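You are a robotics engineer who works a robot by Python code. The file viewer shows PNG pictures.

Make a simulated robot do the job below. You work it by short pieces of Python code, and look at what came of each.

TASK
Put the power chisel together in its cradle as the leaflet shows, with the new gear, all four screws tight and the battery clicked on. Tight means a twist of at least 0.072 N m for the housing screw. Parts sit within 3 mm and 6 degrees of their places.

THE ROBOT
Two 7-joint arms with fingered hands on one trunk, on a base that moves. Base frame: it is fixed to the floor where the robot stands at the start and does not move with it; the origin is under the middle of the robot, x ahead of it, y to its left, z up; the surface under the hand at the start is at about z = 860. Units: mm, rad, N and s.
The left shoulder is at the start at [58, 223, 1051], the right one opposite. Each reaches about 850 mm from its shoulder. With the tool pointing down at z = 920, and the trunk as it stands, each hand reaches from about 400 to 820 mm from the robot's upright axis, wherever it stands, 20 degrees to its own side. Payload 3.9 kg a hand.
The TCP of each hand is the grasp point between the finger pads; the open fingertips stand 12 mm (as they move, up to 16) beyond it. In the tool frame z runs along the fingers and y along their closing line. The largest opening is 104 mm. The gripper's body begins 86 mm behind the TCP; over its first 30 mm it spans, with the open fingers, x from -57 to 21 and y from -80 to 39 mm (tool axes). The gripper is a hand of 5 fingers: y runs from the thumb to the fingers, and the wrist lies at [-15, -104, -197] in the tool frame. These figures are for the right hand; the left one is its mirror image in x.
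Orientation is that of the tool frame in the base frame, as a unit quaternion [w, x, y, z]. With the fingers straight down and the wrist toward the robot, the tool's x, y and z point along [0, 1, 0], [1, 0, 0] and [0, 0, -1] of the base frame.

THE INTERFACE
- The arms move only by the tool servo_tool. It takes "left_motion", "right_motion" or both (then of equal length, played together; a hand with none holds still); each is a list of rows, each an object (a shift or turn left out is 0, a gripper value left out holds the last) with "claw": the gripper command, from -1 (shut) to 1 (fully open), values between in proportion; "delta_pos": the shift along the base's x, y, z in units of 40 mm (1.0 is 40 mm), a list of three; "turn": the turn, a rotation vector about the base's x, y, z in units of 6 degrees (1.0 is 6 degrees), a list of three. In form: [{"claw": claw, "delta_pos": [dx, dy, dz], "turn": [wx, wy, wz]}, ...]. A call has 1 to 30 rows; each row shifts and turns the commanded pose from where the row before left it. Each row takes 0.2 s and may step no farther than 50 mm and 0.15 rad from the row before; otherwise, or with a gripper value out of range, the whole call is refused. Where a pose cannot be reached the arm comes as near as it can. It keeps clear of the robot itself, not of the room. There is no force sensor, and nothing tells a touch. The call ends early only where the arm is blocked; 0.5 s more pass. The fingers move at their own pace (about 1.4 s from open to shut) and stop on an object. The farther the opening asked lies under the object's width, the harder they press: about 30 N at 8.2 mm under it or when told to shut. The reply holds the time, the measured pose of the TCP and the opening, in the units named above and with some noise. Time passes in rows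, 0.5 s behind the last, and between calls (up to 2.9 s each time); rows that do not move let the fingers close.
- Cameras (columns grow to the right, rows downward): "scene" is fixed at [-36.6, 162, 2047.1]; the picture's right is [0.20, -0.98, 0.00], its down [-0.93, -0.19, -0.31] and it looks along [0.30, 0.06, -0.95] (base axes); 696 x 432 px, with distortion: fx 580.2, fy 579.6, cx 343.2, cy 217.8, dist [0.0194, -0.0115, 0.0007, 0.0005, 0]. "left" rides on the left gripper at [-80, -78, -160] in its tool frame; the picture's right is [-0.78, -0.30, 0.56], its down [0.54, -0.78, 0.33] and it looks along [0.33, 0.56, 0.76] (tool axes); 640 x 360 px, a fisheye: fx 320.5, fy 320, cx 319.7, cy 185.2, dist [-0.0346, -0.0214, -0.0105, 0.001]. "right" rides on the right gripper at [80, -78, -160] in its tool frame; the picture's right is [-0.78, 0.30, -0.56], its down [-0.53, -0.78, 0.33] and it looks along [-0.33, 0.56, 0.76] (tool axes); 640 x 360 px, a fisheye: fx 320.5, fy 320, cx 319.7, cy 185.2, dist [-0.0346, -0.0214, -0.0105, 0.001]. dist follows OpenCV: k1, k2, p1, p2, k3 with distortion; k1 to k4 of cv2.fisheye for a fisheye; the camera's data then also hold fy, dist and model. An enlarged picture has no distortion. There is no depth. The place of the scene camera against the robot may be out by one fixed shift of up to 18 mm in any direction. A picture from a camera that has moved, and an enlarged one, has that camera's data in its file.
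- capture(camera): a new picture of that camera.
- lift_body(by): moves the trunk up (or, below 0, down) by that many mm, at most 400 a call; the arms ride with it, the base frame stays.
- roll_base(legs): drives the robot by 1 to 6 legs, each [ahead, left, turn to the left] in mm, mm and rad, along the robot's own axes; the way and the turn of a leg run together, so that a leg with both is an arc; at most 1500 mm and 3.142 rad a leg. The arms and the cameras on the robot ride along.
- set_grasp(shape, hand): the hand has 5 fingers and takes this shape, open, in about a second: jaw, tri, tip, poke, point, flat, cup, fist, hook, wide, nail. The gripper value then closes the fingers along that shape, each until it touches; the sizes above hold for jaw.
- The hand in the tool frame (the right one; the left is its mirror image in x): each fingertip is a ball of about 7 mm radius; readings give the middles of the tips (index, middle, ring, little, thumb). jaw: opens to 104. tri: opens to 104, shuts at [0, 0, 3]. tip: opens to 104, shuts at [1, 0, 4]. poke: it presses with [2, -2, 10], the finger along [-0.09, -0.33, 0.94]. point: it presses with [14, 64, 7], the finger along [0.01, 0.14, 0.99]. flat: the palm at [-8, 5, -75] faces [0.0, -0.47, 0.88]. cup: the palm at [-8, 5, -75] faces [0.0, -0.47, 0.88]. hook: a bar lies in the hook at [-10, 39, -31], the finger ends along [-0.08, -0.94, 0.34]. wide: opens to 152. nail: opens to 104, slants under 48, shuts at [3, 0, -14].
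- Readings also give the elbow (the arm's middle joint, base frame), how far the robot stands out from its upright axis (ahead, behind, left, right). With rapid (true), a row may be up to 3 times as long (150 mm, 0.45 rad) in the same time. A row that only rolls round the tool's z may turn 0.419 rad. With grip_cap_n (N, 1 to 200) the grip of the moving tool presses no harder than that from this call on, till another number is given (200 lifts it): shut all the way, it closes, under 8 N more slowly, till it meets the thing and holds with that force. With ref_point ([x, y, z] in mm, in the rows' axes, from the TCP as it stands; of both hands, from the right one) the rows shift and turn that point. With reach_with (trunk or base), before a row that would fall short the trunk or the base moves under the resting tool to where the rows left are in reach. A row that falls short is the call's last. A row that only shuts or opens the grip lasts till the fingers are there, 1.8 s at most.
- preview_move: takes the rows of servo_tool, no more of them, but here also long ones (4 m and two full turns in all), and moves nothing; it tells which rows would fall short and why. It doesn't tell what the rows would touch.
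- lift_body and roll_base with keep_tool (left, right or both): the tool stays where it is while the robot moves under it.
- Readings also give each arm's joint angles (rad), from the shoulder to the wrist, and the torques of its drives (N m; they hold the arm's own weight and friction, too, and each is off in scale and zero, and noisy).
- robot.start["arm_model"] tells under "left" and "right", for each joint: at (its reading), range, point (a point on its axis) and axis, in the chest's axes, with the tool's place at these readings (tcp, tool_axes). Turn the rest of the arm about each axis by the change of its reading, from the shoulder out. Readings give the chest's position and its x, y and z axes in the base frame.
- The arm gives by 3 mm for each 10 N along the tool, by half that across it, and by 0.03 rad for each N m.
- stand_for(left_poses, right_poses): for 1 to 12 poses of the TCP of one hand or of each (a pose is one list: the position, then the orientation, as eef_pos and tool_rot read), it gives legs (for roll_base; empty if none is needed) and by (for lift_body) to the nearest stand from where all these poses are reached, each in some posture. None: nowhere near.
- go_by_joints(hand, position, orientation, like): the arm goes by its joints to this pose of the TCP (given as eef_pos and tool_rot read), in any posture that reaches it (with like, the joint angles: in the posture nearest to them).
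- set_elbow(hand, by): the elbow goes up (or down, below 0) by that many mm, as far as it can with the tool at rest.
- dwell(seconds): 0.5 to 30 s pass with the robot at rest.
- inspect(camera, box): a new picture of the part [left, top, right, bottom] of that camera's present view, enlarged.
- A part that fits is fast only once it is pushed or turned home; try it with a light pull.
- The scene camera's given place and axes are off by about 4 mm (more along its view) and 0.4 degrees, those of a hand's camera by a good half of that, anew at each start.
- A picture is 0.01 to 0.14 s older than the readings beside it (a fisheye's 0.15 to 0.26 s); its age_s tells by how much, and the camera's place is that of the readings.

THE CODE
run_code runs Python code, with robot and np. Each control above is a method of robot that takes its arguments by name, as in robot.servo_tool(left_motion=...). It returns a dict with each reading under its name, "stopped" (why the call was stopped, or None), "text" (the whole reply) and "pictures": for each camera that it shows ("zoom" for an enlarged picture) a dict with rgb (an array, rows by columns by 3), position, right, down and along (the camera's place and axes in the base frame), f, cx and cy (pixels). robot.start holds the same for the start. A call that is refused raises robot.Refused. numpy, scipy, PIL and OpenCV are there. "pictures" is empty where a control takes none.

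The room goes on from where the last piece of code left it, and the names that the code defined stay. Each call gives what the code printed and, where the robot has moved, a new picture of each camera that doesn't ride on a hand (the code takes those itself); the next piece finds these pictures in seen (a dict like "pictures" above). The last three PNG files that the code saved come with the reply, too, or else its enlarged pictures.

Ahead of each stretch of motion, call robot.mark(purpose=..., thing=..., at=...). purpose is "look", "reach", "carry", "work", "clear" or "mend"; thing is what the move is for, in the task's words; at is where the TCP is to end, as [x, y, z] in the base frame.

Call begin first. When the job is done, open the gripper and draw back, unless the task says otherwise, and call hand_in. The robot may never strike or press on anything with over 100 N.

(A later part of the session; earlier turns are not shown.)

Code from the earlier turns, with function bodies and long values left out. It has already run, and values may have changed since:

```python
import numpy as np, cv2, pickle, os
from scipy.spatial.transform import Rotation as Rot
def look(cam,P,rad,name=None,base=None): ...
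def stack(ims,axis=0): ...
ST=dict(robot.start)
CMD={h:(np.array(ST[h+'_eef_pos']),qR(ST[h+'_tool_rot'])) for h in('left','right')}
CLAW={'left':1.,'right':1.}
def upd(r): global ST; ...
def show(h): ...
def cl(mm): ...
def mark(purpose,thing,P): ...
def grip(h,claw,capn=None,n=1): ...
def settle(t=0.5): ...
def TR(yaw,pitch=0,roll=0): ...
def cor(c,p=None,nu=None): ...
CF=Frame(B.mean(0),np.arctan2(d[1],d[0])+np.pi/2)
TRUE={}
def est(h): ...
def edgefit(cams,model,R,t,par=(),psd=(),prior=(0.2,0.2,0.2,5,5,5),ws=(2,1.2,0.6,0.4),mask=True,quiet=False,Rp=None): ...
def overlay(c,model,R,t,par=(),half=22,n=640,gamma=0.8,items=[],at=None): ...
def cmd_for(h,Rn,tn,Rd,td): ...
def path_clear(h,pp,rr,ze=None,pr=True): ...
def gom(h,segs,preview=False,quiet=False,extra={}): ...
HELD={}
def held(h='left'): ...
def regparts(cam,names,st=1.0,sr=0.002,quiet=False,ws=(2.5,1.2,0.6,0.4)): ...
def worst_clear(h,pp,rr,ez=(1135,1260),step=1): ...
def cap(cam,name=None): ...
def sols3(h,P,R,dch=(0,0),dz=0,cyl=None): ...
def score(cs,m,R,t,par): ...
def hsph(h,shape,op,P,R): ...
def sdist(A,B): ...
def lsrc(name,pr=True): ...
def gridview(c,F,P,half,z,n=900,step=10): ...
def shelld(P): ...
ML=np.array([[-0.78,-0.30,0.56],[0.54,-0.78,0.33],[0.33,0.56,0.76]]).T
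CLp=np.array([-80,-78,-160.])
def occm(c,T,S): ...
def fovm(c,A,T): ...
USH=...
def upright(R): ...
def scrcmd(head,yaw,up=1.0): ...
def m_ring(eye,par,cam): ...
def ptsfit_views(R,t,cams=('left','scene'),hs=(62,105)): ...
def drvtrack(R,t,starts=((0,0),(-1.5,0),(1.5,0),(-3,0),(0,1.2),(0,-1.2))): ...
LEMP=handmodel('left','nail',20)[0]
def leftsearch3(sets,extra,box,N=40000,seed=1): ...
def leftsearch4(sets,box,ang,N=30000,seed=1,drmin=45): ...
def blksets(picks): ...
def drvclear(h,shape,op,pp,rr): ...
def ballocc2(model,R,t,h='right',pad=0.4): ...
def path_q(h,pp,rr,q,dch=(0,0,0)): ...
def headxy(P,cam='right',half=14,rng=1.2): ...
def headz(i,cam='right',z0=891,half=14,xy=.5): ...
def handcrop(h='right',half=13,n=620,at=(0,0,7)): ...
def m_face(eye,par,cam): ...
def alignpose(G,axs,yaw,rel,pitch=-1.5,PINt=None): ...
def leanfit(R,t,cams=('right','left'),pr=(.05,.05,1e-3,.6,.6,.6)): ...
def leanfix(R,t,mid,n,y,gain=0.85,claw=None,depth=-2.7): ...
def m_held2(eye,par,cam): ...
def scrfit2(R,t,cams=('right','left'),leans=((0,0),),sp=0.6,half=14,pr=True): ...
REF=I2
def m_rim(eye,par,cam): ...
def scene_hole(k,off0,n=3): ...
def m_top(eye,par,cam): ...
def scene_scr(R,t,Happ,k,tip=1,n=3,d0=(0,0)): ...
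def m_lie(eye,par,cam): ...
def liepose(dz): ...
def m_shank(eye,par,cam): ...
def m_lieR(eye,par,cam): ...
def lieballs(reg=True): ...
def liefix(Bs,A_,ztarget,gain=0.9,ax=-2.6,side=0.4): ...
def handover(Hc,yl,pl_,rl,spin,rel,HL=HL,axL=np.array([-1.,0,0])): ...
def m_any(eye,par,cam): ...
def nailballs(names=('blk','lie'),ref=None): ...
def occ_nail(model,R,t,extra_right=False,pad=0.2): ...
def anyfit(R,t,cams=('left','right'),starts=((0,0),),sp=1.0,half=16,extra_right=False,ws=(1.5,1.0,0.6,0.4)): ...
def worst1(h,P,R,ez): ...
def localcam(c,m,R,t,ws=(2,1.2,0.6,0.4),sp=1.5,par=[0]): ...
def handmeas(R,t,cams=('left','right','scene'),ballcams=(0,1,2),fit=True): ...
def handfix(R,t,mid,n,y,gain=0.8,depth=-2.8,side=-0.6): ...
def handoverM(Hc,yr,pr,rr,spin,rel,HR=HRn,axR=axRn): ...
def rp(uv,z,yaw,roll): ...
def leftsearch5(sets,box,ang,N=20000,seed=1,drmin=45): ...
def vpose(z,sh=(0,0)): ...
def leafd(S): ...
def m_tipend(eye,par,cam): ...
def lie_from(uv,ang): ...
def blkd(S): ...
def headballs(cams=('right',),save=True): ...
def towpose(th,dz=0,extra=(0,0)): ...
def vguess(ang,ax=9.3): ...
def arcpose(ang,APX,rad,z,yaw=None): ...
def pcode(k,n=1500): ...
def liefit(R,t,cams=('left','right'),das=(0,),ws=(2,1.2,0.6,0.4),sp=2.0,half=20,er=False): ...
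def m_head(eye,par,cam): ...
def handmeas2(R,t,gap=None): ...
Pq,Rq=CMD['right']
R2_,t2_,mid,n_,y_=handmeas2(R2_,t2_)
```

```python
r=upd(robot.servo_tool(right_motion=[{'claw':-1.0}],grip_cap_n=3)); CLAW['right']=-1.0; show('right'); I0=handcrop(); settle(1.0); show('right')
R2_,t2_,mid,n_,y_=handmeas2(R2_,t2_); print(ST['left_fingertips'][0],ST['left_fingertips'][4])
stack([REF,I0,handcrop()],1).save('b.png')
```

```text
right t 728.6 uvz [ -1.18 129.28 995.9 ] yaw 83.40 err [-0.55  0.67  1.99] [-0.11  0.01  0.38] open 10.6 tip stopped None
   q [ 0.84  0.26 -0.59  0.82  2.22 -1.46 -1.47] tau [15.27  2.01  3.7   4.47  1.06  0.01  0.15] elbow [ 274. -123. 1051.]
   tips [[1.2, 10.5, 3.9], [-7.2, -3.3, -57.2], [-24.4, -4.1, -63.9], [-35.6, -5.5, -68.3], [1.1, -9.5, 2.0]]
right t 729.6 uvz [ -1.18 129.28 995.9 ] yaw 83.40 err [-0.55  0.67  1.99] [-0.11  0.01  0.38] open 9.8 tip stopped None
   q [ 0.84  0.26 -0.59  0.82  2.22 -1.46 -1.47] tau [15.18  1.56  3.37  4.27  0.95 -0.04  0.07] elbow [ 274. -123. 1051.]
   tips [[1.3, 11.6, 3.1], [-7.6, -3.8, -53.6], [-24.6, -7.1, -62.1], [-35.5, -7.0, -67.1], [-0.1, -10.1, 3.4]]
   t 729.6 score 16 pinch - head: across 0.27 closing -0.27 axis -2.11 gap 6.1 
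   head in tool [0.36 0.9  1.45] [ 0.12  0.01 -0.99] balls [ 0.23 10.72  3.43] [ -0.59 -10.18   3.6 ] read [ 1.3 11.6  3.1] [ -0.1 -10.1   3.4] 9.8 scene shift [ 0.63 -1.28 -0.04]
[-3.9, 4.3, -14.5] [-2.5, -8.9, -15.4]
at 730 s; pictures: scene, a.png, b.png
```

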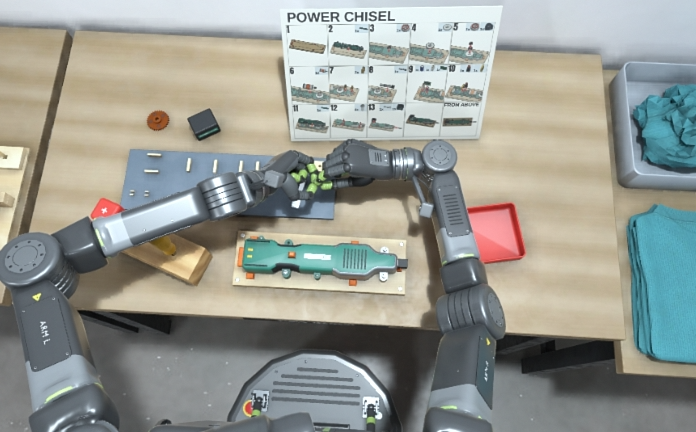

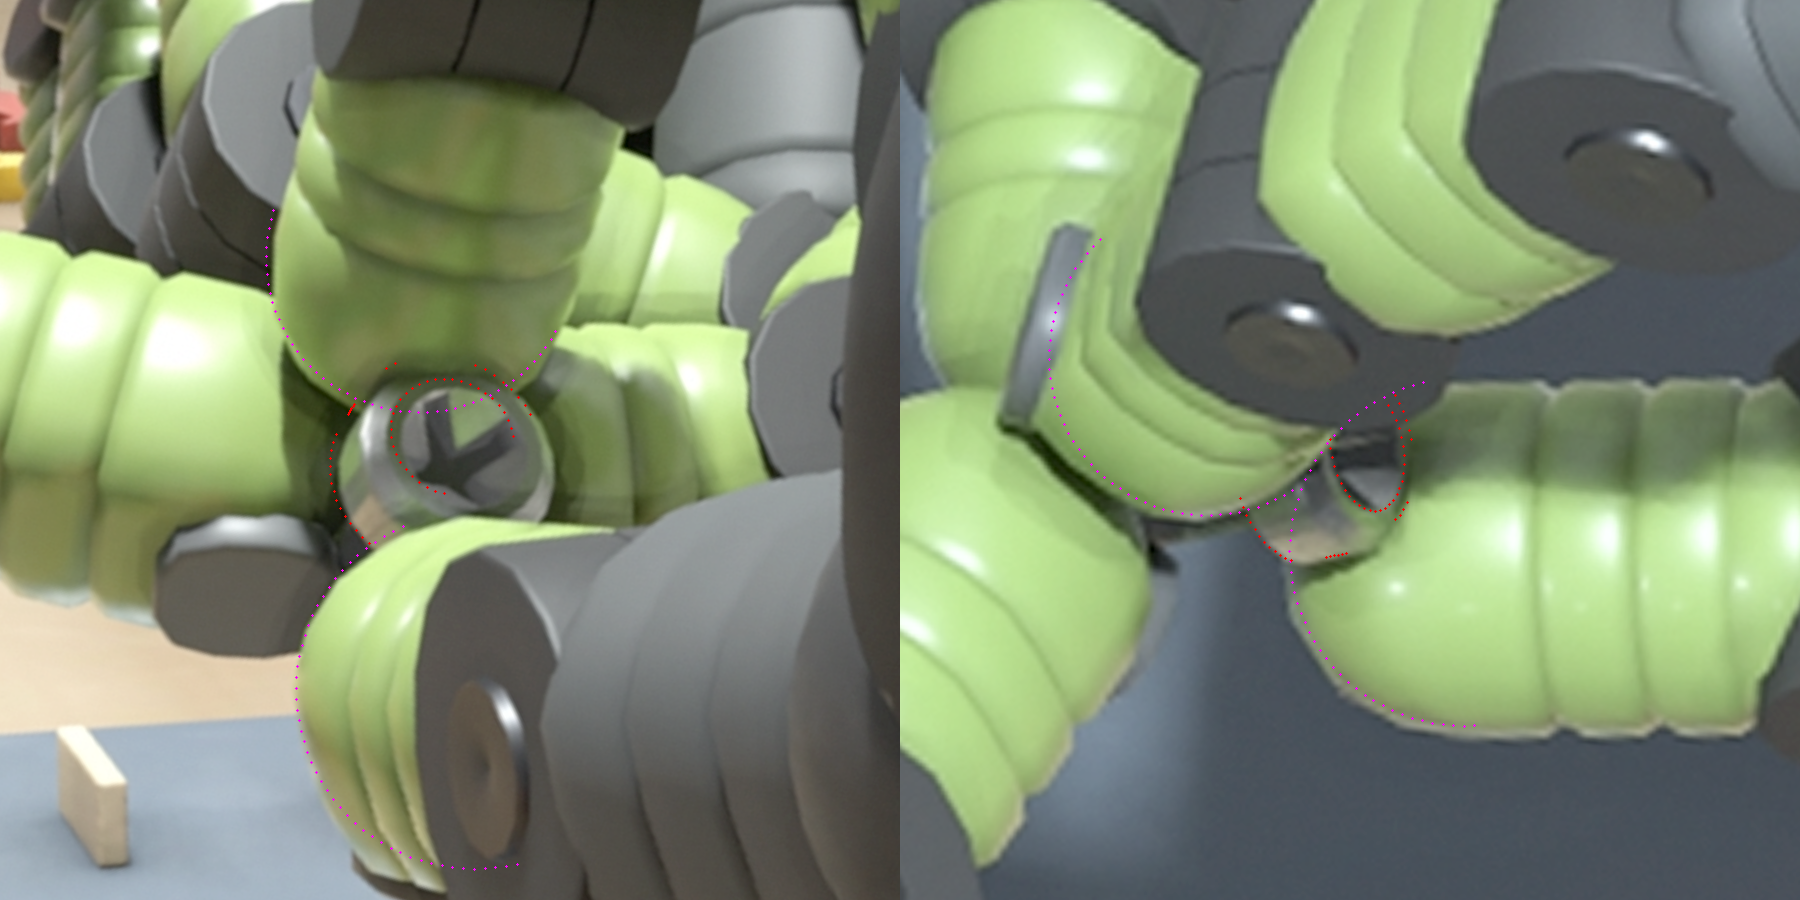

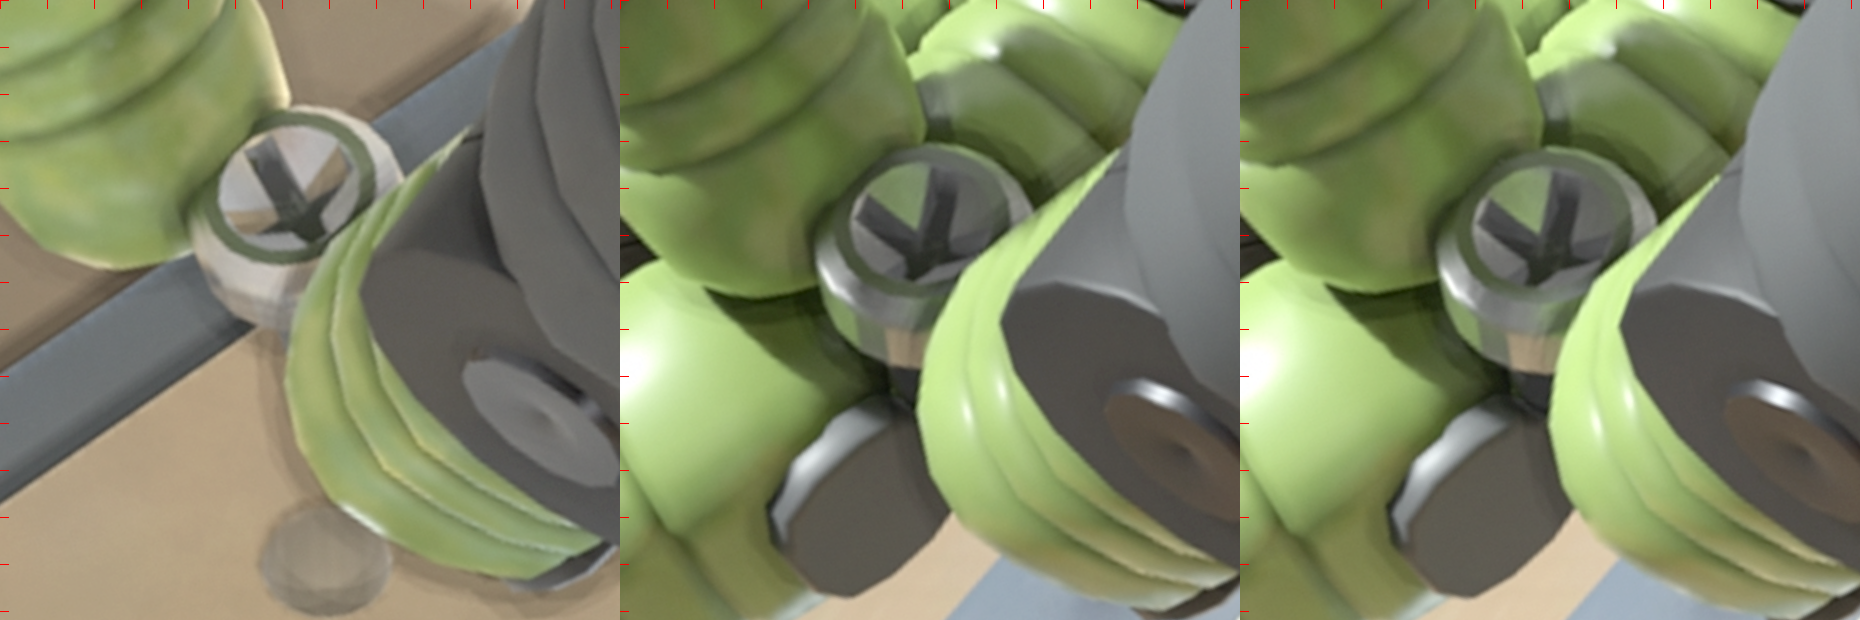

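```python
mark('clear','housing screw',CMD['left'][0])
r=upd(robot.servo_tool(left_motion=[{'claw':cl(16)}])); CLAW['left']=cl(16); I1=handcrop(); settle(1.0); show('right'); print(ST['left_fingertips'][0],ST['left_fingertips'][4])
I2=handcrop(); stack([I0,I1,I2],1).save('b.png')
R,t=R2_,t2_; cs=[cor(look(c,t-8*R[:,2],24)) for c in('left','right','scene')]
stack([overlay(c,m_any,R,t,[0],half=19,n=640,at=t-8*R[:,2],gamma=0.7) for c in cs],1).save('a.png')
```

```text
right t 732.1 uvz [ -1.28 129.3  995.7 ] yaw 83.40 err [-0.65  0.68  1.79] [-0.11  0.01  0.38] open 10.3 tip stopped None
   q [ 0.84  0.26 -0.59  0.82  2.22 -1.46 -1.47] tau [15.34  2.14  3.78  4.68  1.24 -0.01  0.08] elbow [ 274. -123. 1051.]
   tips [[1.3, 11.6, 3.1], [-7.6, -3.8, -53.6], [-24.9, -5.8, -60.8], [-35.5, -7.0, -67.1], [0.8, -10.0, 2.9]]
[-3.1, 15.1, -12.9] [-2.8, -16.0, -15.5]
at 732 s; pictures: scene, b.png, a.png
```

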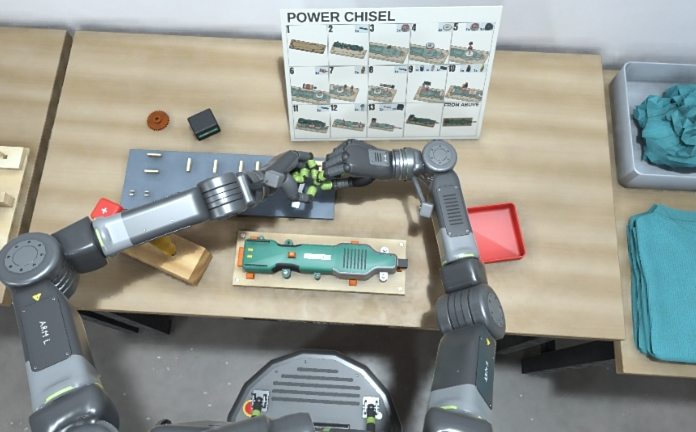

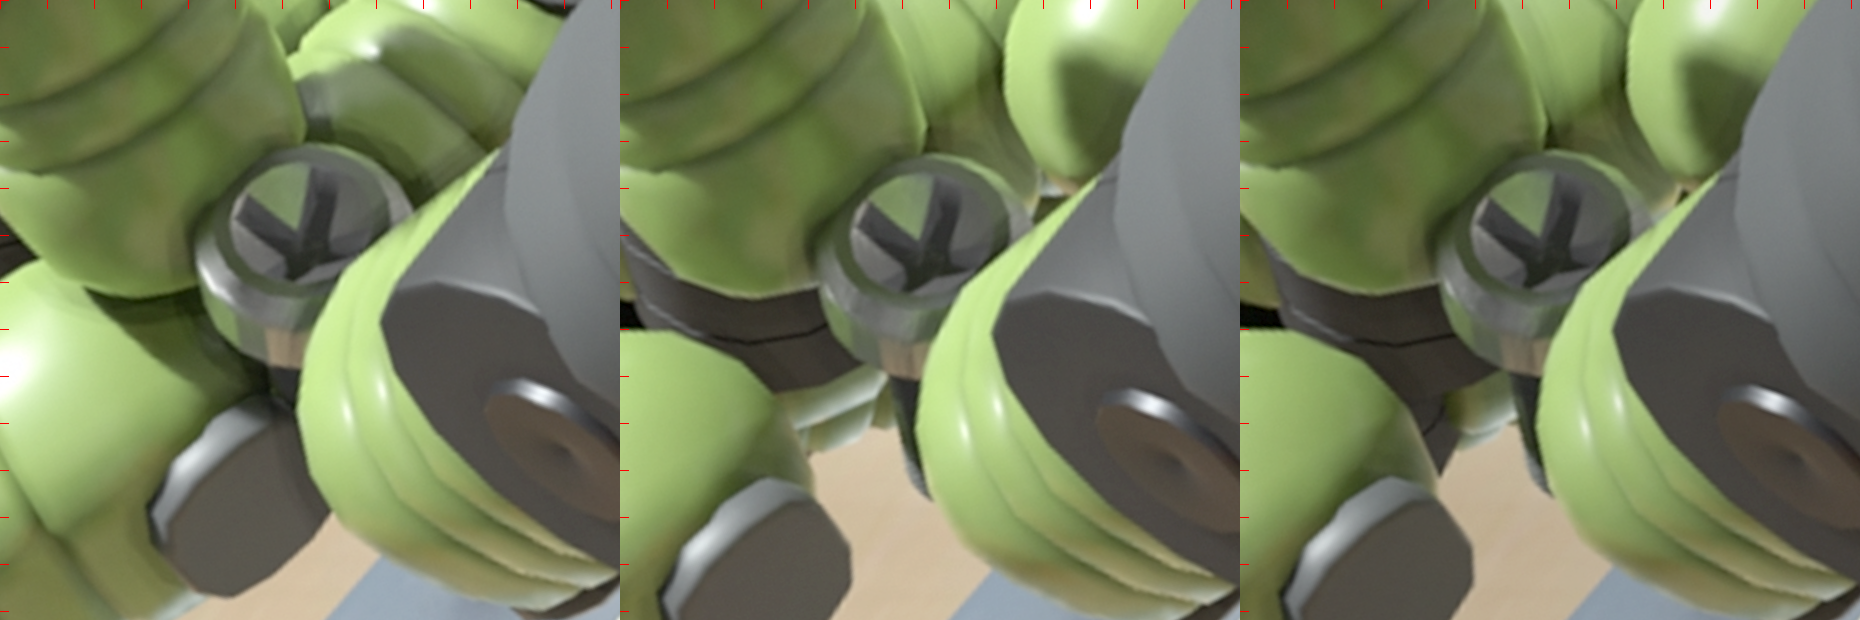

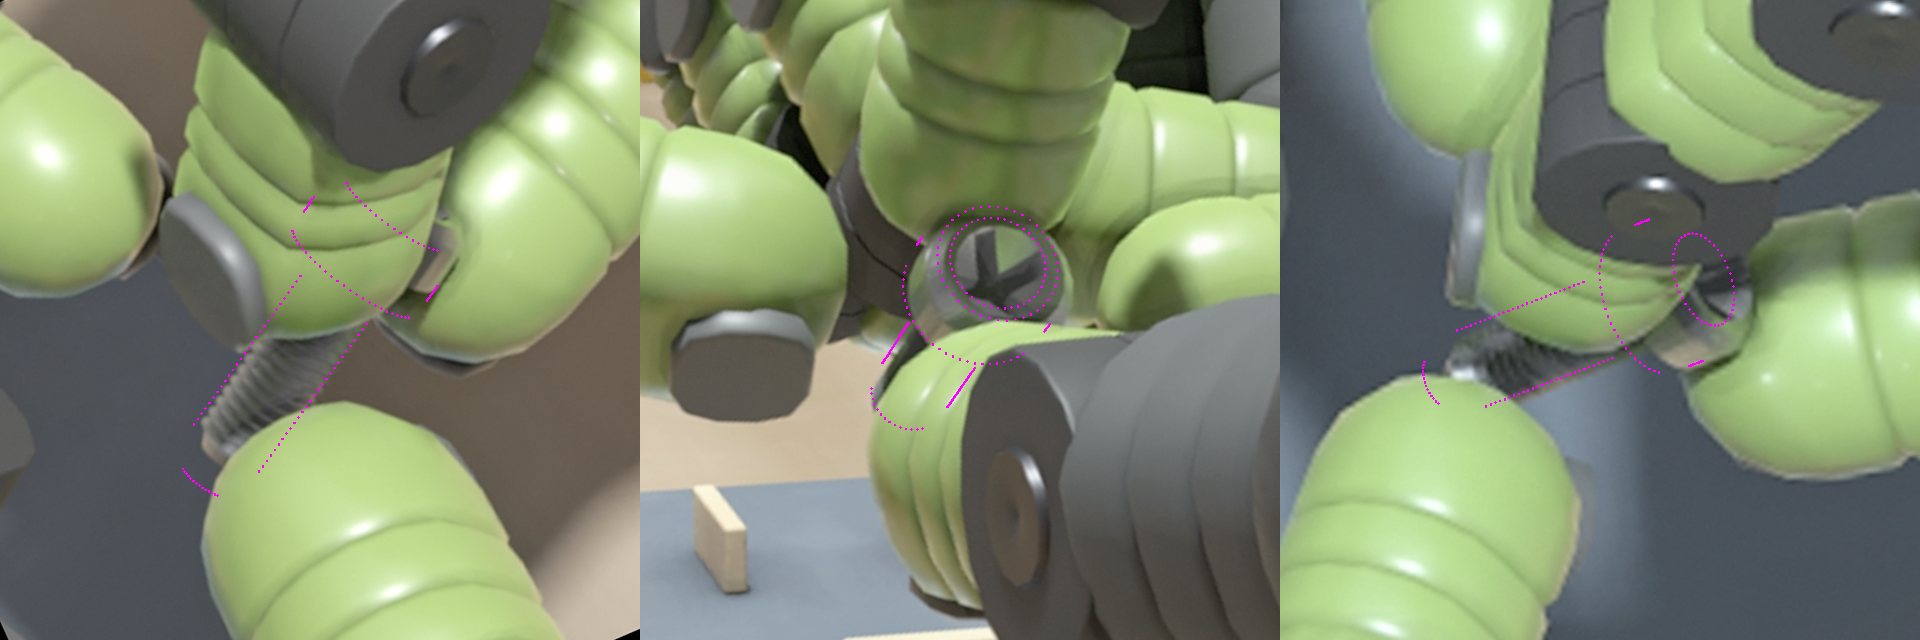

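```python
for n in ['scrfit2','scrcmd','tiperr','scene_hole','scene_scr','sitfit','shelld','held','hold','cmd_for']:
    _=lsrc(n)
```

```text
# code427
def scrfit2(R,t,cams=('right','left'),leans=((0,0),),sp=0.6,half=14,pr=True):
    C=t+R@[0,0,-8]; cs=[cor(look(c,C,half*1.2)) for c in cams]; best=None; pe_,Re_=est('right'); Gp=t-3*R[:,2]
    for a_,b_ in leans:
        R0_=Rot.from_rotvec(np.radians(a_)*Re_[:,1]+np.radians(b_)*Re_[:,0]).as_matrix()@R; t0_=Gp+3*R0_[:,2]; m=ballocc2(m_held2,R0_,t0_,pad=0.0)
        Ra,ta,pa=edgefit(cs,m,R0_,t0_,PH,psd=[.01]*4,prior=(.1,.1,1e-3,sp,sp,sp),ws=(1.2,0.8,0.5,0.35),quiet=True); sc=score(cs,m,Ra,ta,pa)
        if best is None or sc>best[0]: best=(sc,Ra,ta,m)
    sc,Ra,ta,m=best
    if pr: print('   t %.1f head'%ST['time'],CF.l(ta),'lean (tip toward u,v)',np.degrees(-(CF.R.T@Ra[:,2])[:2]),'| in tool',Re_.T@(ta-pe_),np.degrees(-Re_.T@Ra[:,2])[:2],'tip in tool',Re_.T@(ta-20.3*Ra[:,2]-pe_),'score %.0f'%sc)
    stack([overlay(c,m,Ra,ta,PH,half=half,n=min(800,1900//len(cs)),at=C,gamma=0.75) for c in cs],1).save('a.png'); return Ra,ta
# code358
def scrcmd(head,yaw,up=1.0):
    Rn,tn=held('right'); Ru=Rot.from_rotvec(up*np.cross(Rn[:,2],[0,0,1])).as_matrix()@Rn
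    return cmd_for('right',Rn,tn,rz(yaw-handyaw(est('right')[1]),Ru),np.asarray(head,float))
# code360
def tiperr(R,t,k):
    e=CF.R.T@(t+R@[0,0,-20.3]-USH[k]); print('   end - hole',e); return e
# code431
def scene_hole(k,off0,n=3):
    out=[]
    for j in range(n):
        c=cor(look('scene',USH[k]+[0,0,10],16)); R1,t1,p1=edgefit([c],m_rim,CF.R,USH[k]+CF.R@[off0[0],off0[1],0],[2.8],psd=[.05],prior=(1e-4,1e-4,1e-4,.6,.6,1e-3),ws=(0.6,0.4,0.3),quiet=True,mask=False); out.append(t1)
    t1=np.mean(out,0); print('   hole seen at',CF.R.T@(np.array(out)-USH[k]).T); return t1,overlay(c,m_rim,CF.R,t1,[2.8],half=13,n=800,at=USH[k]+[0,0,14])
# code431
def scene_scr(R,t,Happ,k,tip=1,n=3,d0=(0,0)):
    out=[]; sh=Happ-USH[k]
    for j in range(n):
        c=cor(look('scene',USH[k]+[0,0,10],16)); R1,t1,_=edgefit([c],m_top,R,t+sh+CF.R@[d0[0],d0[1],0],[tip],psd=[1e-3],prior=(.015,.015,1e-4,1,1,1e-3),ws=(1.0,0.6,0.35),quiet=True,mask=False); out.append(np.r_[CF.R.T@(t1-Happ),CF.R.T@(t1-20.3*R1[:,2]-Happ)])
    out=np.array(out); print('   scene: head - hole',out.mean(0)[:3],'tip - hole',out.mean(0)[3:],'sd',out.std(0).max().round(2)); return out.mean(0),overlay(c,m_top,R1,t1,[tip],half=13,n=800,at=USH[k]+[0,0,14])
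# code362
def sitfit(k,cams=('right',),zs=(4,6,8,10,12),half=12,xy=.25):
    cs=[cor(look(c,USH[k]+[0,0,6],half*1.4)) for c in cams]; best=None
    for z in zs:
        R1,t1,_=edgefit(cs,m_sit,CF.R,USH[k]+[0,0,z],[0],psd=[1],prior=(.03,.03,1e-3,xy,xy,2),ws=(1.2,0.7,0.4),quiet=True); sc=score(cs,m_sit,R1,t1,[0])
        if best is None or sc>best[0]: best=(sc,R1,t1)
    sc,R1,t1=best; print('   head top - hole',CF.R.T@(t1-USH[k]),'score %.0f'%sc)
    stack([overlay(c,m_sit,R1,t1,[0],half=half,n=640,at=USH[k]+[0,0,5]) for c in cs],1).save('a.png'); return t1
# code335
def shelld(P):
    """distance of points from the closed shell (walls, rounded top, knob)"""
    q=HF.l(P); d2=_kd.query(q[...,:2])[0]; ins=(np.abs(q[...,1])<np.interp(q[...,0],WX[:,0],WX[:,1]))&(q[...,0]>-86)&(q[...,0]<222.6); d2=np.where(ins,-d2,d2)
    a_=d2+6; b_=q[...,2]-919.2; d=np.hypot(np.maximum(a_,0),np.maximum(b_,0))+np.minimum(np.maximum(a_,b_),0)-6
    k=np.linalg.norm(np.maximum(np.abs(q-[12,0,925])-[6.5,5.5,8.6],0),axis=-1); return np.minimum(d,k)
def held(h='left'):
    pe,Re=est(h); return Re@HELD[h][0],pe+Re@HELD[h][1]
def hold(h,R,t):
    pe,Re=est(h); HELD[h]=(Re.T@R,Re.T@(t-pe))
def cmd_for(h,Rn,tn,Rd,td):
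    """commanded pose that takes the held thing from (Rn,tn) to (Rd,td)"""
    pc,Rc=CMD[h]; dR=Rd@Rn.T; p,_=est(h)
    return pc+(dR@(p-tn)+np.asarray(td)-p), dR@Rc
at 732 s; pictures: none, as the robot has not moved
```

```python
for k in range(426,437): pcode(k,1000)
```

```text
# code426
hold('right',Rs_,ts_)
Pq,Rq=CMD['right']
mark('carry','screw',Pq+[0,0,14])
gom('right',[([(Pq+CF.R@[-0.2,-0.3,14],Rq)],dict(n=4))],quiet=True)
settle()
regparts('right',['blk'])
regparts('left',['blk'],quiet=True)
print(ST['time'],ST['right_opening'],ST['right_fingertips'][0],ST['right_fingertips'][4])
I1=handcrop()
stack([I0,I1],1).save('b.png')
SV['depth']=99
Rs_,ts_=scrfit(*held('right'),cams=('right','left'),prior=(.1,.1,1e-3,.6,.6,.6),half=14)
# code427
Rs_,ts_=scrfit2(Rs_,ts_,leans=[(a_,b_) for a_ in(-10,-5,5) for b_ in(-4,0,4)])
Image.open('a.png').save('b.png')
settle(1.5)
regparts('right',['blk'],quiet=True)
regparts('left',['blk'],quiet=True)
Rs_,ts_=scrfit2(Rs_,ts_,leans=[(0,0),(-3,0),(3,0)])
Rr_,tr_=scrfit2(Rs_,ts_,cams=('right',),sp=0.3)
hold('right',Rs_,ts_)
I2=handcrop()
stack([I1,I2],1).save('c.png')
# code428
REF=I2
INH=HELD['right']
segs=[([scrcmd(CF.w([-70,190,935]),16,0.4),scrcmd(CF.w([40,112,958]),52,0.8),scrcmd(CF.w([122,42,955]),81,1),scrcmd(USH['nf']+CF.R@[0,1.5,41],86,1),scrcmd(USH['nf']+CF.R@[0,0.3,26.0],86,1)],dict(vmax=26))]
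pr_,rr_=gom('right',segs,preview=True)
oc_=path_clear('right',pr_,rr_,pr=False)
checkpath(pr_,rr_,7)
print(oc_[:,1].round(2),oc_[:,0].round(0))
for yw in(82,84,86,88,90):
    out=[]
    for h_ in(21,16,12):
        P_,R_=scrcmd(USH['nf']+[0,0,h_],yw,1); d_,dR_=TRUE['right']; S=hsph('right','tip',6.5,P_+d_,dR_@R_); out.append((shelld(S[:,:3])-S[:,3]).min())
    print(yw,np.round(out,1))
# code429
TRUE['right']=(CF.R@np.array([0.3,0.5,0.0]),TRUE['right'][1])
segs=[([scrcmd(CF.w([-70,190,935]),16,0.4),scrcmd(CF.w([40,112,958]),52,0.8),scrcmd(CF.w([122,42,957]),81,1),scrcmd(USH['nf']+CF.R@[0,2,44],86,1),scrcmd(USH['nf']+CF.R@[0,1.2,29.5],86,1)],dict(vmax=26))]
mark('carry','screw',segs[0][0][-1][0])
gom('right',segs,quiet=True)
settle()
base=cap('right')
NMall=['blk','Lhn','Lnn','Lhf','Lnf','Ldn','Ldf','boltFL','boltFR','boltBL','boltBR']
print([k for k in NMall if inview(cor(base),PART[k][1],1.9)],ST['right_opening'],ST['right_fingertips'][0],ST['right_fingertips'][4])
f_(base,900).save('a.png')
stack([REF,handcrop(),Image.fromarray(vlook('scene',USH['nf']+[0,0,15],30,n=620)['rgb'])],1).save('b.png')
# code430
NF=['Lnn','Ldn','Lhn','boltFR','boltBR']
regparts('right',NF)
showreg('right',NF,380)
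Image.open('a.png').save('c.png')
_=lsrc('reg')
_=lsrc('m_hole')
Rs_,ts_=held('right')
tiperr(Rs_,ts_,'nf')
Rr_,tr_=scrfit2(Rs_,ts_,cams=('right',),sp=0.3)
tiperr(Rr_,tr_,'nf')
c=cor(look('scene',USH['nf']+[0,0,12],16))
I=overlay(c,lambda e,p,cm:m_held2(e,p,cm),Rs_,ts_,PH,half=13,n=800,at=USH['nf']+[0,0,14])
I2_=overlay(c,m_ring,CF.R,USH['nf'],[2.8],half=13,n=800,at=USH['nf']+[0,0,14])
stack([I,I2_],1).save('b.png')
# code431
HAPP={}
HAPP['nf'],Ia=scene_hole('nf',(-0.3,0.9))
m_,Ib=scene_scr(Rs_,ts_,HAPP['nf'],'nf',d0=(0.8,-0.4))
stack([Ia,Ib],1).save('a.png')
_=lsrc('showreg')
# code432
Pq,Rq=CMD['right']
e=CF.R@np.array([0.5,0.4,0])
gom('right',[([(Pq+e-[0,0,4.5],Rq)],dict(n=1)),([(Pq+e-[0,0,7.5],Rq)],dict(n=1))],quiet=True)
settle()
regparts('right',NF)
showreg('right',NF,380)
Rs_,ts_=held('right')
tiperr(Rs_,ts_,'nf')
Rr_,tr_=scrfit2(Rs_,ts_,cams=('right',),sp=0.3)
m_,Ib=scene_scr(Rs_,ts_,HAPP['nf'],'nf',d0=(0.7,-0.3))
stack([Image.open('a.png'),Ib],1).save('a.png')
print(ST['right_fingertips'][0],ST['right_fingertips'][4])
# code433
Pq,Rq=CMD['right']
e=CF.R@np.array([-0.7,0.6,0])
gom('right',[([(Pq+e-[0,0,0.8],Rq)],dict(n=1)),([(Pq+e-[0,0,7.0],Rq)],dict(n=3,ease=False))],quiet=True)
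settle()
NF=['Ldn','Lhn','boltFR','boltBR']
regparts('right',NF)
Rs_,ts_=held('right')
tiperr(Rs_,ts_,'nf')
SV['depth']=15
Rr_,tr_=scrfit2(Rs_,ts_,cams=('right',),sp=0.5)
m_,Ib=scene_scr(Rs_,ts_,HAPP['nf'],'nf',tip=0,d0=(0.3,-0.3))
stack([Image.open('a.png'),Ib],1).save('a.png')
print(ST['right_fingertips'][0],ST['right_fingertips'][4])
stack([REF,handcrop()],1).save('b.png')
# code434
Pq,Rq=CMD['right']
P1=Pq+CF.R@[0,-0.6,-2.5]
gom('right',[([(P1,Rq)],dict(n=1)),([(P1,Rq)],dict(n=2,claw=cl(15)))],quiet=True)
settle()
regparts('right',NF,quiet=True)
SIT['nf']=sitfit('nf')
print(ST['right_fingertips'][0],ST['right_fingertips'][4])
m_,Ib=scene_scr(CF.R,USH['nf']+[0,0,8.0],HAPP['nf'],'nf',tip=0)
Ib.save('b.png')
c=cor(look('scene',CF.w([-25,170,872]),75))
gridview(c,CF,(-25,170),65,872,n=1100).save('c.png')
# code435
regparts('left',['blk'])
C_=CF.w([-19,183,873.5])
cs=[cor(look(c,C_,20)) for c in('left','scene')]
vs=[virt(c,C_,16,n=800,gamma=0.7,upv=(0,0,1) if c['cam']!='scene' else CF.R[:,1]) for c in cs]
stack([Image.fromarray(v['rgb']) for v in vs]+[overlay(cor(look('scene',PART['blk'][1],70)),MOD['blk'],*PART['blk'],half=62,n=340)],1).save('a.png')
d_=np.array([-0.47,0.88])
Gh=CF.w([-16.8,178,877.9])
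for yw in(118,):
  for rl in(-30,-35,-40,-45):
    R_=TR(yw,-1.5,rl); P_=Gh-R_@PIN; S=hsph('right','tip',14,P_,R_); q=CF.l(S[:,:3]); far=np.linalg.norm(S[:,:3]-P_,axis=1)>30
    print('pick',rl,sols3('right',P_,R_),'shell %.0f'%(shelld(S[:,:3])-S[:,3]).min(),'low %.0f'%(S[far,2]-S[far,3]).min(),'cam',CF.l(P_+R_@MOUNT['right'][1]).round(0))
for yw in(80,87,94):
  for rl in(38,43,48,53):
    R_=TR(yw,-1.5,rl); P_=USH['hf']+CF.R@[0,3.5,14]-R_@PIN; S=hsph('right','tip',8,P_,R_); far=np.linalg.norm(S[:,:3]-P_,axis=1)>30
    print('place',yw,rl,sols3('right',P_,R_),'shell %.1f'%(shelld(S[:,:3])-S[:,3]).
# code436
Rb,tb,pb=PART['blk']
c=cor(look('scene',tb,70))
R1,t1,_=edgefit([c],MOD['blk'],Rb,tb,np.array(pb,float),psd=[1e-3]*len(pb),prior=(1e-5,1e-5,.02,3,3,1e-3),ws=(3.5,2,1,0.5),quiet=True)
print('block moved',CF.R.T@(t1-tb),eul(R1),eul(Rb))
PART['blk']=(R1,t1+CF.R@[0.2,-0.2,0],pb)
base=cap('left')
print([k for k in NMall if inview(cor(base),PART[k][1],1.9)])
TRUE['left']=(np.zeros(3),TRUE['left'][1])
regparts('left',['blk'])
f_(base,540).save('b.png')
cs=[cor(look(c,C_,20)) for c in('left','scene')]
vs=[virt(c,C_,16,n=800,gamma=0.7,upv=(0,0,1) if c['cam']!='scene' else CF.R[:,1]) for c in cs]
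axs=CF.R@np.array([0.47,-0.875,0.115])
R1=Rot.align_vectors([axs],[[0,0,1]])[0].as_matrix()
t1=CF.w([-15.6,174.6,874.5])
R1,t1,p1=edgefit(cs,m_lie,R1,t1,[20.3,1.7],psd=[.5,.3],prior=(.06,.06,1e-4,1,1,.3),ws=(2,1.2,0.7,0.4),quiet=True)
print(CF.l(t1),CF.R.T@R1[:,2],p1,score(cs,m_lie,R1,t1,p1))
LIE=(R1,t1)
plie=p1
stack([overlay(c,m_lie,R1,t1,p1,half=14,n=800,at=t1-10*R1[:,2],gamma=0.7) for c in cs],1).sa
at 732 s; pictures: none, as the robot has not moved
```

```python
pe_,Re_=est('right'); axr=np.array([0.12,0.01,-0.99]); axr/=np.linalg.norm(axr)
HELD['right']=(Rot.align_vectors([axr],[[0,0,1]])[0].as_matrix(),np.array([0.0,0.6,1.0])); REF2=handcrop()
for yw in(74,78,82,86,90,94):
    out=[]
    for h_ in(24,21,18,15,12):
        P_,R_=scrcmd(USH['hf']+[0,0,h_],yw,1); d_,dR_=TRUE['right']; S=hsph('right','tip',6.5,P_+d_,dR_@R_); out.append((shelld(S[:,:3])-S[:,3]).min())
    print(yw,np.round(out,1),sols3('right',P_,R_))
c=cor(look('scene',USH['hf']+[0,0,5],40)); print(CF.l(c['position'])); gridview(c,CF,(-66,35),32,900,n=900).save('a.png')
_=lsrc('leftsearch5'); _=lsrc('checkpath')
```

```text
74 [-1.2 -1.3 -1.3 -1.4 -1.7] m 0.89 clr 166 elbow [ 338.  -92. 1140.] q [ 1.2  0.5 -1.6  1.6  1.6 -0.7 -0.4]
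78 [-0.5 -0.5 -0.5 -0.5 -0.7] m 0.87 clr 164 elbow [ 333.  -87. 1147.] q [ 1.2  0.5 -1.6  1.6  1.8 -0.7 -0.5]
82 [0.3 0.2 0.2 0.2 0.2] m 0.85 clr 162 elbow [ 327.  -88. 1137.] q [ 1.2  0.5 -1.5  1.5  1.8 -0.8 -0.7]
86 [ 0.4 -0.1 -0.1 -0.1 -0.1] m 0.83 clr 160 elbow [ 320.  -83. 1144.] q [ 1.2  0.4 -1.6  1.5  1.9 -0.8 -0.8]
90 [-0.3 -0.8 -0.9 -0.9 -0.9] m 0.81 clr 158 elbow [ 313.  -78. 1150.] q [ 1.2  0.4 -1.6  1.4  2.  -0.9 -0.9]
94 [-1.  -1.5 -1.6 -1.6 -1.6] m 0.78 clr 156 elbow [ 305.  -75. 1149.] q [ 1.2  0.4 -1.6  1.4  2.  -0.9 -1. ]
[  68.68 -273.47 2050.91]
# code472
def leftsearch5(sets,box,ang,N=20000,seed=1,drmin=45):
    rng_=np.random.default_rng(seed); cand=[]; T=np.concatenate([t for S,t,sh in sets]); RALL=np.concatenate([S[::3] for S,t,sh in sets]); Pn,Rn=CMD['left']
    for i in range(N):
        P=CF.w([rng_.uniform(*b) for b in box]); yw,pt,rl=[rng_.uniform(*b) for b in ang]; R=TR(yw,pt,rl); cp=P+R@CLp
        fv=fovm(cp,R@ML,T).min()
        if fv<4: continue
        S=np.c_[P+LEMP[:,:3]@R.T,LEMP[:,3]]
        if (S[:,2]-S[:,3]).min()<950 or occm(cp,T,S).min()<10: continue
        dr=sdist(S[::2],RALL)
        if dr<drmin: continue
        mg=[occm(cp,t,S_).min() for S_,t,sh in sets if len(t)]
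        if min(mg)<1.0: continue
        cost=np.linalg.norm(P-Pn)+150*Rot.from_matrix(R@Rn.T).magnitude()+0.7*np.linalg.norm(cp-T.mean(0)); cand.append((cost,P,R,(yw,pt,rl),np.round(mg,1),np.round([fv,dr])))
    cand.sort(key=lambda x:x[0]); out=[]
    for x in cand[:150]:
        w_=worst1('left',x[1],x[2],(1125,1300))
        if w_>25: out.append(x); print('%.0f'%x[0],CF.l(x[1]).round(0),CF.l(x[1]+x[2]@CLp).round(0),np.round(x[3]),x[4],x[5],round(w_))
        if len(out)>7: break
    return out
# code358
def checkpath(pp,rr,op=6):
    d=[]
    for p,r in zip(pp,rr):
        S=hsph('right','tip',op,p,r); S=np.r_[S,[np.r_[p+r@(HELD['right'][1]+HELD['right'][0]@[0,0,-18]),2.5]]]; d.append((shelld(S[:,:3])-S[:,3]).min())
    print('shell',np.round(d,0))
at 732 s; pictures: a.png
```

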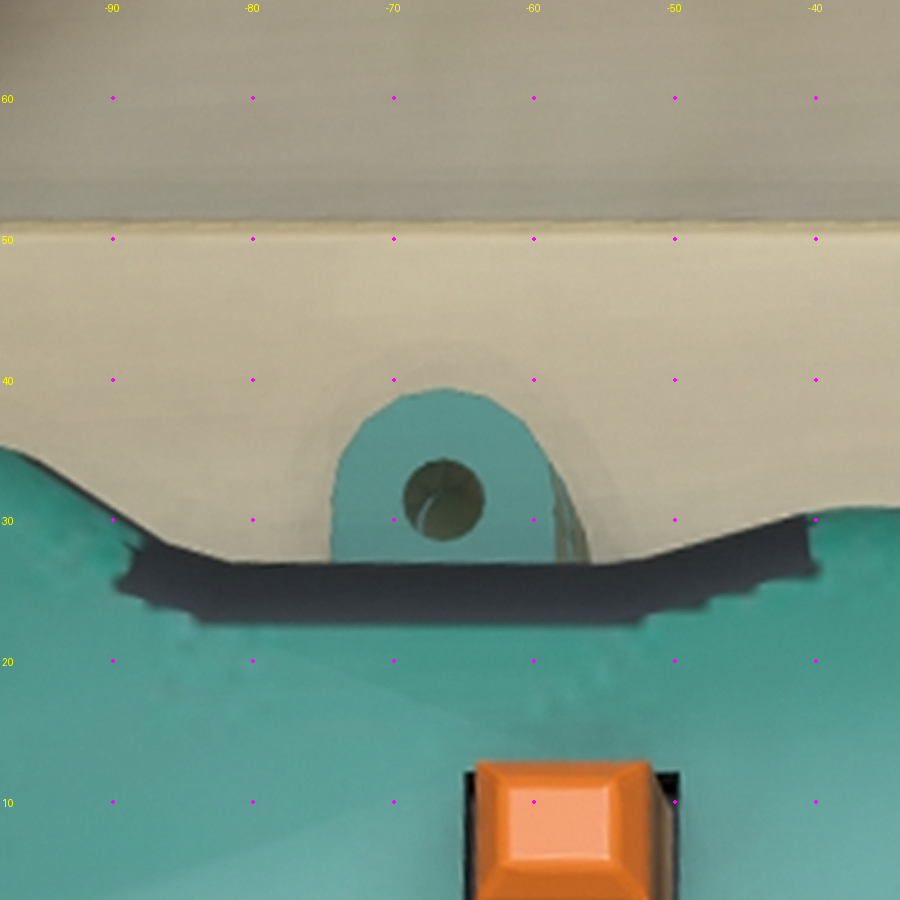

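```python
def scrcmd2(tip,yaw,lean):
    "screw's end at tip, head leaning toward +v by lean degrees"
    Rn,tn=held('right'); ax=CF.R@np.array([0,np.sin(np.radians(lean)),np.cos(np.radians(lean))]); Ru=Rot.align_vectors([ax],[Rn[:,2]])[0].as_matrix(); Rh=Ru@est('right')[1]
    yl=CF.R.T@Rh[:,1]; cur=np.degrees(np.arctan2(-yl[0],yl[1])); Rs=Rot.from_rotvec(np.radians(yaw-cur)*ax).as_matrix()@Ru@Rn
    return cmd_for('right',Rn,tn,Rs,np.asarray(tip,float)+20.3*ax)
def truep(PR_): d_,dR_=TRUE['right']; return PR_[0]+d_,dR_@PR_[1]
cS=cor(cap('scene'))['position']
for yw in(78,82,86):
    for ln in (0,3,5):
        out=[]
        for dz,op in((3,6.5),(-3,6.5),(-6,6.5),(-6,13)):
            P_,R_=truep(scrcmd2(USH['hf']+[0,0,dz],yw,ln)); S=hsph('right','tip',op,P_,R_); out.append((shelld(S[:,:3])-S[:,3]).min())
        P_,R_=truep(scrcmd2(USH['hf']+[0,0,5],yw,ln)); S=hsph('right','tip',6.5,P_,R_)
        print(yw,ln,np.round(out,1),'scene sees',occm(cS,np.array([USH['hf'],USH['hf']+[0,0,6],USH['hf']+[0,0,25]]),S).round(1))
P_,R_=truep(scrcmd2(USH['hf']+[0,0,2],82,3)); S=hsph('right','tip',6.5,P_,R_)
T=np.array([USH['hf'],USH['hf']+[0,0,3],USH['hf']+[0,0,8]])
outs=leftsearch5([(S,T,0)],((-260,-100),(60,230),(960,1080)),((-100,20),(-30,30),(-60,30)),N=15000)
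```

```text
78 0 [-1.3 -1.5 -1.6 -2.6] scene sees [1.1 1.2 2.9]
78 3 [-0.4 -0.5 -0.5 -1.3] scene sees [1.5 1.5 3. ]
78 5 [ 0.3  0.1  0.1 -0.6] scene sees [1.8 1.7 3.1]
82 0 [-0.6 -0.7 -0.7 -1.5] scene sees [1.5 1.6 2.9]
82 3 [ 0.4  0.2  0.2 -0.3] scene sees [2.  1.9 2.9]
82 5 [1.  0.9 0.9 0.4] scene sees [2.4 2.2 3. ]
86 0 [ 0.2  0.1  0.1 -0.5] scene sees [2.  1.9 2.9]
86 3 [1.2 1.  1.  0.7] scene sees [2.5 2.3 2.9]
86 5 [1.8 1.6 1.6 1.3] scene sees [2.9 2.6 2.9]
442 [-143.  122.  999.] [-105.  -28. 1117.] [-24. -18.   6.] [1.6] [ 9. 47.] 61
446 [-174.   90.  979.] [-123.  -58. 1095.] [  3. -28. -13.] [1.8] [ 8. 60.] 27
450 [-112.   79. 1065.] [ -96.  -16. 1235.] [ -5.  -5. -19.] [1.7] [ 5. 53.] 82
458 [-169.   68.  964.] [-130.  -87. 1075.] [-11. -27.  -5.] [2.8] [16. 57.] 27
463 [-154.  103.  994.] [ -73.   12. 1147.] [-16.   5.   8.] [2.] [14. 47.] 52
464 [-167.   81.  975.] [ -89.  -73. 1067.] [-11. -27.  10.] [4.1] [10. 50.] 57
465 [-179.   73.  976.] [ -86.  -44. 1101.] [  6. -19.   1.] [3.] [11. 60.] 48
467 [-130.   61. 1047.] [ -77.    4. 1226.] [ 13.   3. -14.] [2.3] [11. 48.] 77
at 732 s; pictures: none, as the robot has not moved
```

```python
regparts('left',['Lnf','boltFR','boltBR']); regparts('right',['Lhf','Ldf','boltBL'])
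R,t=held('right'); C=t-8*R[:,2]; cs=[cor(look(c,C,22)) for c in('right','left','scene')]; m=occ_nail(m_any,R,t,True)
def both(eye,par,cam): return m(eye,par,cam)
cs[1]=localcam(cs[1],m,R,t,ws=(2.5,1.5,0.8,0.5))[0]; cs[2]=localcam(cs[2],m,R,t,ws=(2.5,1.5,0.8,0.5))[0]
for it in range(3):
    R,t,_=edgefit(cs,m,R,t,[0],psd=[1],prior=(.08,.08,1e-4,.5,.5,.5),ws=(1.0,0.6,0.4),quiet=True,mask=False); cs[1]=localcam(cs[1],m,R,t,ws=(0.6,0.4))[0]; cs[2]=localcam(cs[2],m,R,t,ws=(0.6,0.4))[0]
pe_,Re_=est('right'); print(Re_.T@(t-pe_),Re_.T@R[:,2],'tip',Re_.T@(t-20.3*R[:,2]-pe_),score(cs,m,R,t,[0]))
stack([overlay(c,m,R,t,[0],half=15,n=640,at=C,gamma=0.7) for c in cs],1).save('a.png')
```

```text
left true [ -8.96 129.45 978.72] yaw -3.00 true-cmd [-1.82 -1.48 -0.34] Lnf 50/102 boltFR 50/50 boltBR 50/50
  right true [ -1.02 129.32 994.64] yaw 83.45 true-cmd [-0.39  0.7   0.73] Lhf 121/121 Ldf 26/30 boltBL 17/29
[0.01 1.62 0.67] [ 0.09  0.04 -0.99] tip [-1.88  0.82 20.87] 77.26262327601681
at 732 s; pictures: a.png
```

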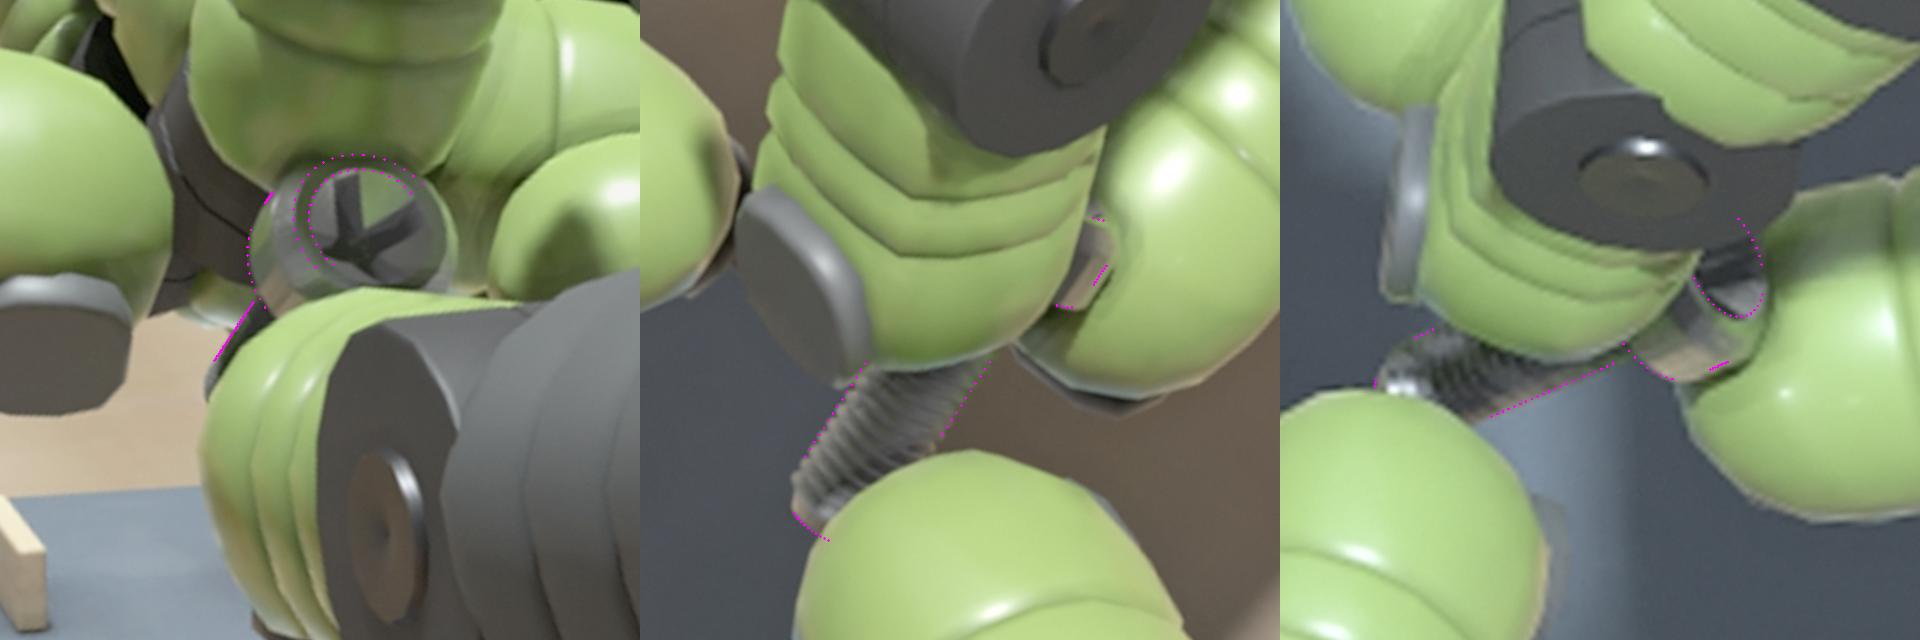

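```python
HELD['right']=(Rot.align_vectors([np.array([0.11,0.02,-0.99])/np.linalg.norm([0.11,0.02,-0.99])],[[0,0,1]])[0].as_matrix(),np.array([-0.1,0.9,1.0]))
P_,R_=truep(scrcmd2(USH['hf']+[0,0,3],87,3)); S_=hsph('right','tip',6.5,P_,R_)
T=np.array([USH['hf'],USH['hf']+[0,0,4],USH['hf']+[0,0,9]])
rng_=np.random.default_rng(3); cand=[]; Pn,Rn=CMD['left']
for i in range(40000):
    P=CF.w([rng_.uniform(-260,-110),rng_.uniform(60,250),rng_.uniform(930,1080)]); yw,pt,rl=rng_.uniform(-110,40),rng_.uniform(-40,50),rng_.uniform(-70,40); R=TR(yw,pt,rl); cp=P+R@CLp
    if fovm(cp,R@ML,T).min()<3: continue
    d=cp-T[0]; d/=np.linalg.norm(d)
    if shelld(T[0]+np.arange(3,60,3)[:,None]*d).min()<2.5: continue
    S=np.c_[P+LEMP[:,:3]@R.T,LEMP[:,3]]
    if (S[:,2]-S[:,3]).min()<925 or occm(cp,T,S).min()<8: continue
    mg=occm(cp,T,S_).min()
    if mg<2.5: continue
    dr=sdist(S[::2],S_[::2])
    if dr<40: continue
    el=np.degrees(np.arcsin(d[2])); cost=np.linalg.norm(P-Pn)*0.5+100*Rot.from_matrix(R@Rn.T).magnitude()+0.7*np.linalg.norm(cp-T[0])+3*el; cand.append((cost,P,R,(yw,pt,rl),round(mg,1),round(dr),round(el)))
cand.sort(key=lambda x:x[0]); print(len(cand)); outs=[]
for x in cand[:200]:
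    w_=worst1('left',x[1],x[2],(1100,1300))
    if w_>25: outs.append(x); print('%.0f'%x[0],CF.l(x[1]).round(0),CF.l(x[1]+x[2]@CLp).round(0),np.round(x[3]),x[4:],round(w_),'leaf %.0f'%leafd(np.c_[x[1]+LEMP[:,:3]@x[2].T,LEMP[:,3]]))
    if len(outs)>7: break
```

```text
542
527 [-135.  168.  984.] [  26.  215. 1085.] [28. 29. 40.] (np.float64(3.8), 47, 42) 99 leaf 98
528 [-151.  163.  972.] [  -5.  226. 1085.] [28. 36. 36.] (np.float64(5.0), 54, 42) 105 leaf 98
542 [-200.  139.  958.] [ -79.  231. 1080.] [38. 39. 32.] (np.float64(2.7), 81, 42) 50 leaf 123
561 [-132.  158. 1011.] [  10.  195. 1139.] [15. 36. 29.] (np.float64(3.1), 52, 53) 76 leaf 114
563 [-119.  189. 1023.] [  43.  216. 1129.] [22. 25. 37.] (np.float64(2.8), 66, 47) 95 leaf 95
565 [-171.   96.  996.] [ -60.  -18. 1110.] [ 10. -22.   3.] (np.float64(3.1), 43, 77) 61 leaf 223
570 [-200.   64.  964.] [ -73.  -19. 1087.] [ 0. -2. 19.] (np.float64(2.5), 42, 75) 56 leaf 221
578 [-118.  117. 1042.] [ -75.  -39. 1150.] [-29. -18.  13.] (np.float64(2.6), 42, 74) 65 leaf 213
at 732 s; pictures: none, as the robot has not moved
```

```python
Pl,Rl=CMD['left']; axs=held('right')[0][:,2]
P1=Pl-axs*18; P2=Pl-axs*40+CF.R@[-8,4,14]
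Ls=[([(P1,Rl),(P2,Rl)],dict(n=5))]; pl,rl_=gom('left',Ls,preview=True); path_clear('left',pl,rl_); worst_clear('left',pl[-1:],rl_[-1:],ez=(1125,1260))
mark('clear','housing screw',P2); gom('left',Ls); settle()
regparts('left',['Lnf','boltFR','boltBR']); regparts('right',['Lhf','Ldf','boltBL'])
R,t=held('right'); C=t-8*R[:,2]; cs=[cor(look(c,C,22)) for c in('right','left','scene')]; m=occ_nail(m_any,R,t,True)
stack([overlay(c,m,R,t,[0],half=15,n=640,at=C,gamma=0.7) for c in cs],1).save('a.png'); stack([REF2,handcrop()],1).save('b.png')
```

```text
5 rows: every row is in reach
clr [35. 33. 29. 28. 26. 26.] 
margin [0.82 0.82 0.81 0.81 0.81 0.81] 
elbow z [1163. 1162. 1161. 1164. 1167. 1169.] 
q end [ 1.26  0.7  -1.57  1.71  1.03 -0.55  1.43]
worst clr [16.]
left t 733.4 uvz [-48.32 128.85 969.4 ] yaw -3.03 err [-0.82 -2.64 -0.41] [-0.16 -0.1  -0.12] open 16.2 nail stopped None
   q [ 1.24  0.71 -1.55  1.72  1.02 -0.56  1.44] tau [14.71  1.12  6.08  1.32 -0.2   0.81 -0.13] elbow [-444. -128. 1165.]
   tips [[-3.1, 15.1, -12.9], [7.8, -3.8, -46.5], [25.2, -7.6, -55.5], [35.6, -7.6, -61.7], [-2.8, -16.0, -15.5]]
  left true [-48.5  129.6  968.99] yaw -3.05 true-cmd [-0.99 -1.89 -0.82] Lnf 45/101 boltFR 50/50 boltBR 50/50
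  right true [ -1.12 129.35 994.7 ] yaw 83.47 true-cmd [-0.49  0.73  0.79] Lhf 121/121 Ldf 27/30 boltBL 8/18
at 734 s; pictures: scene, a.png, b.png
```

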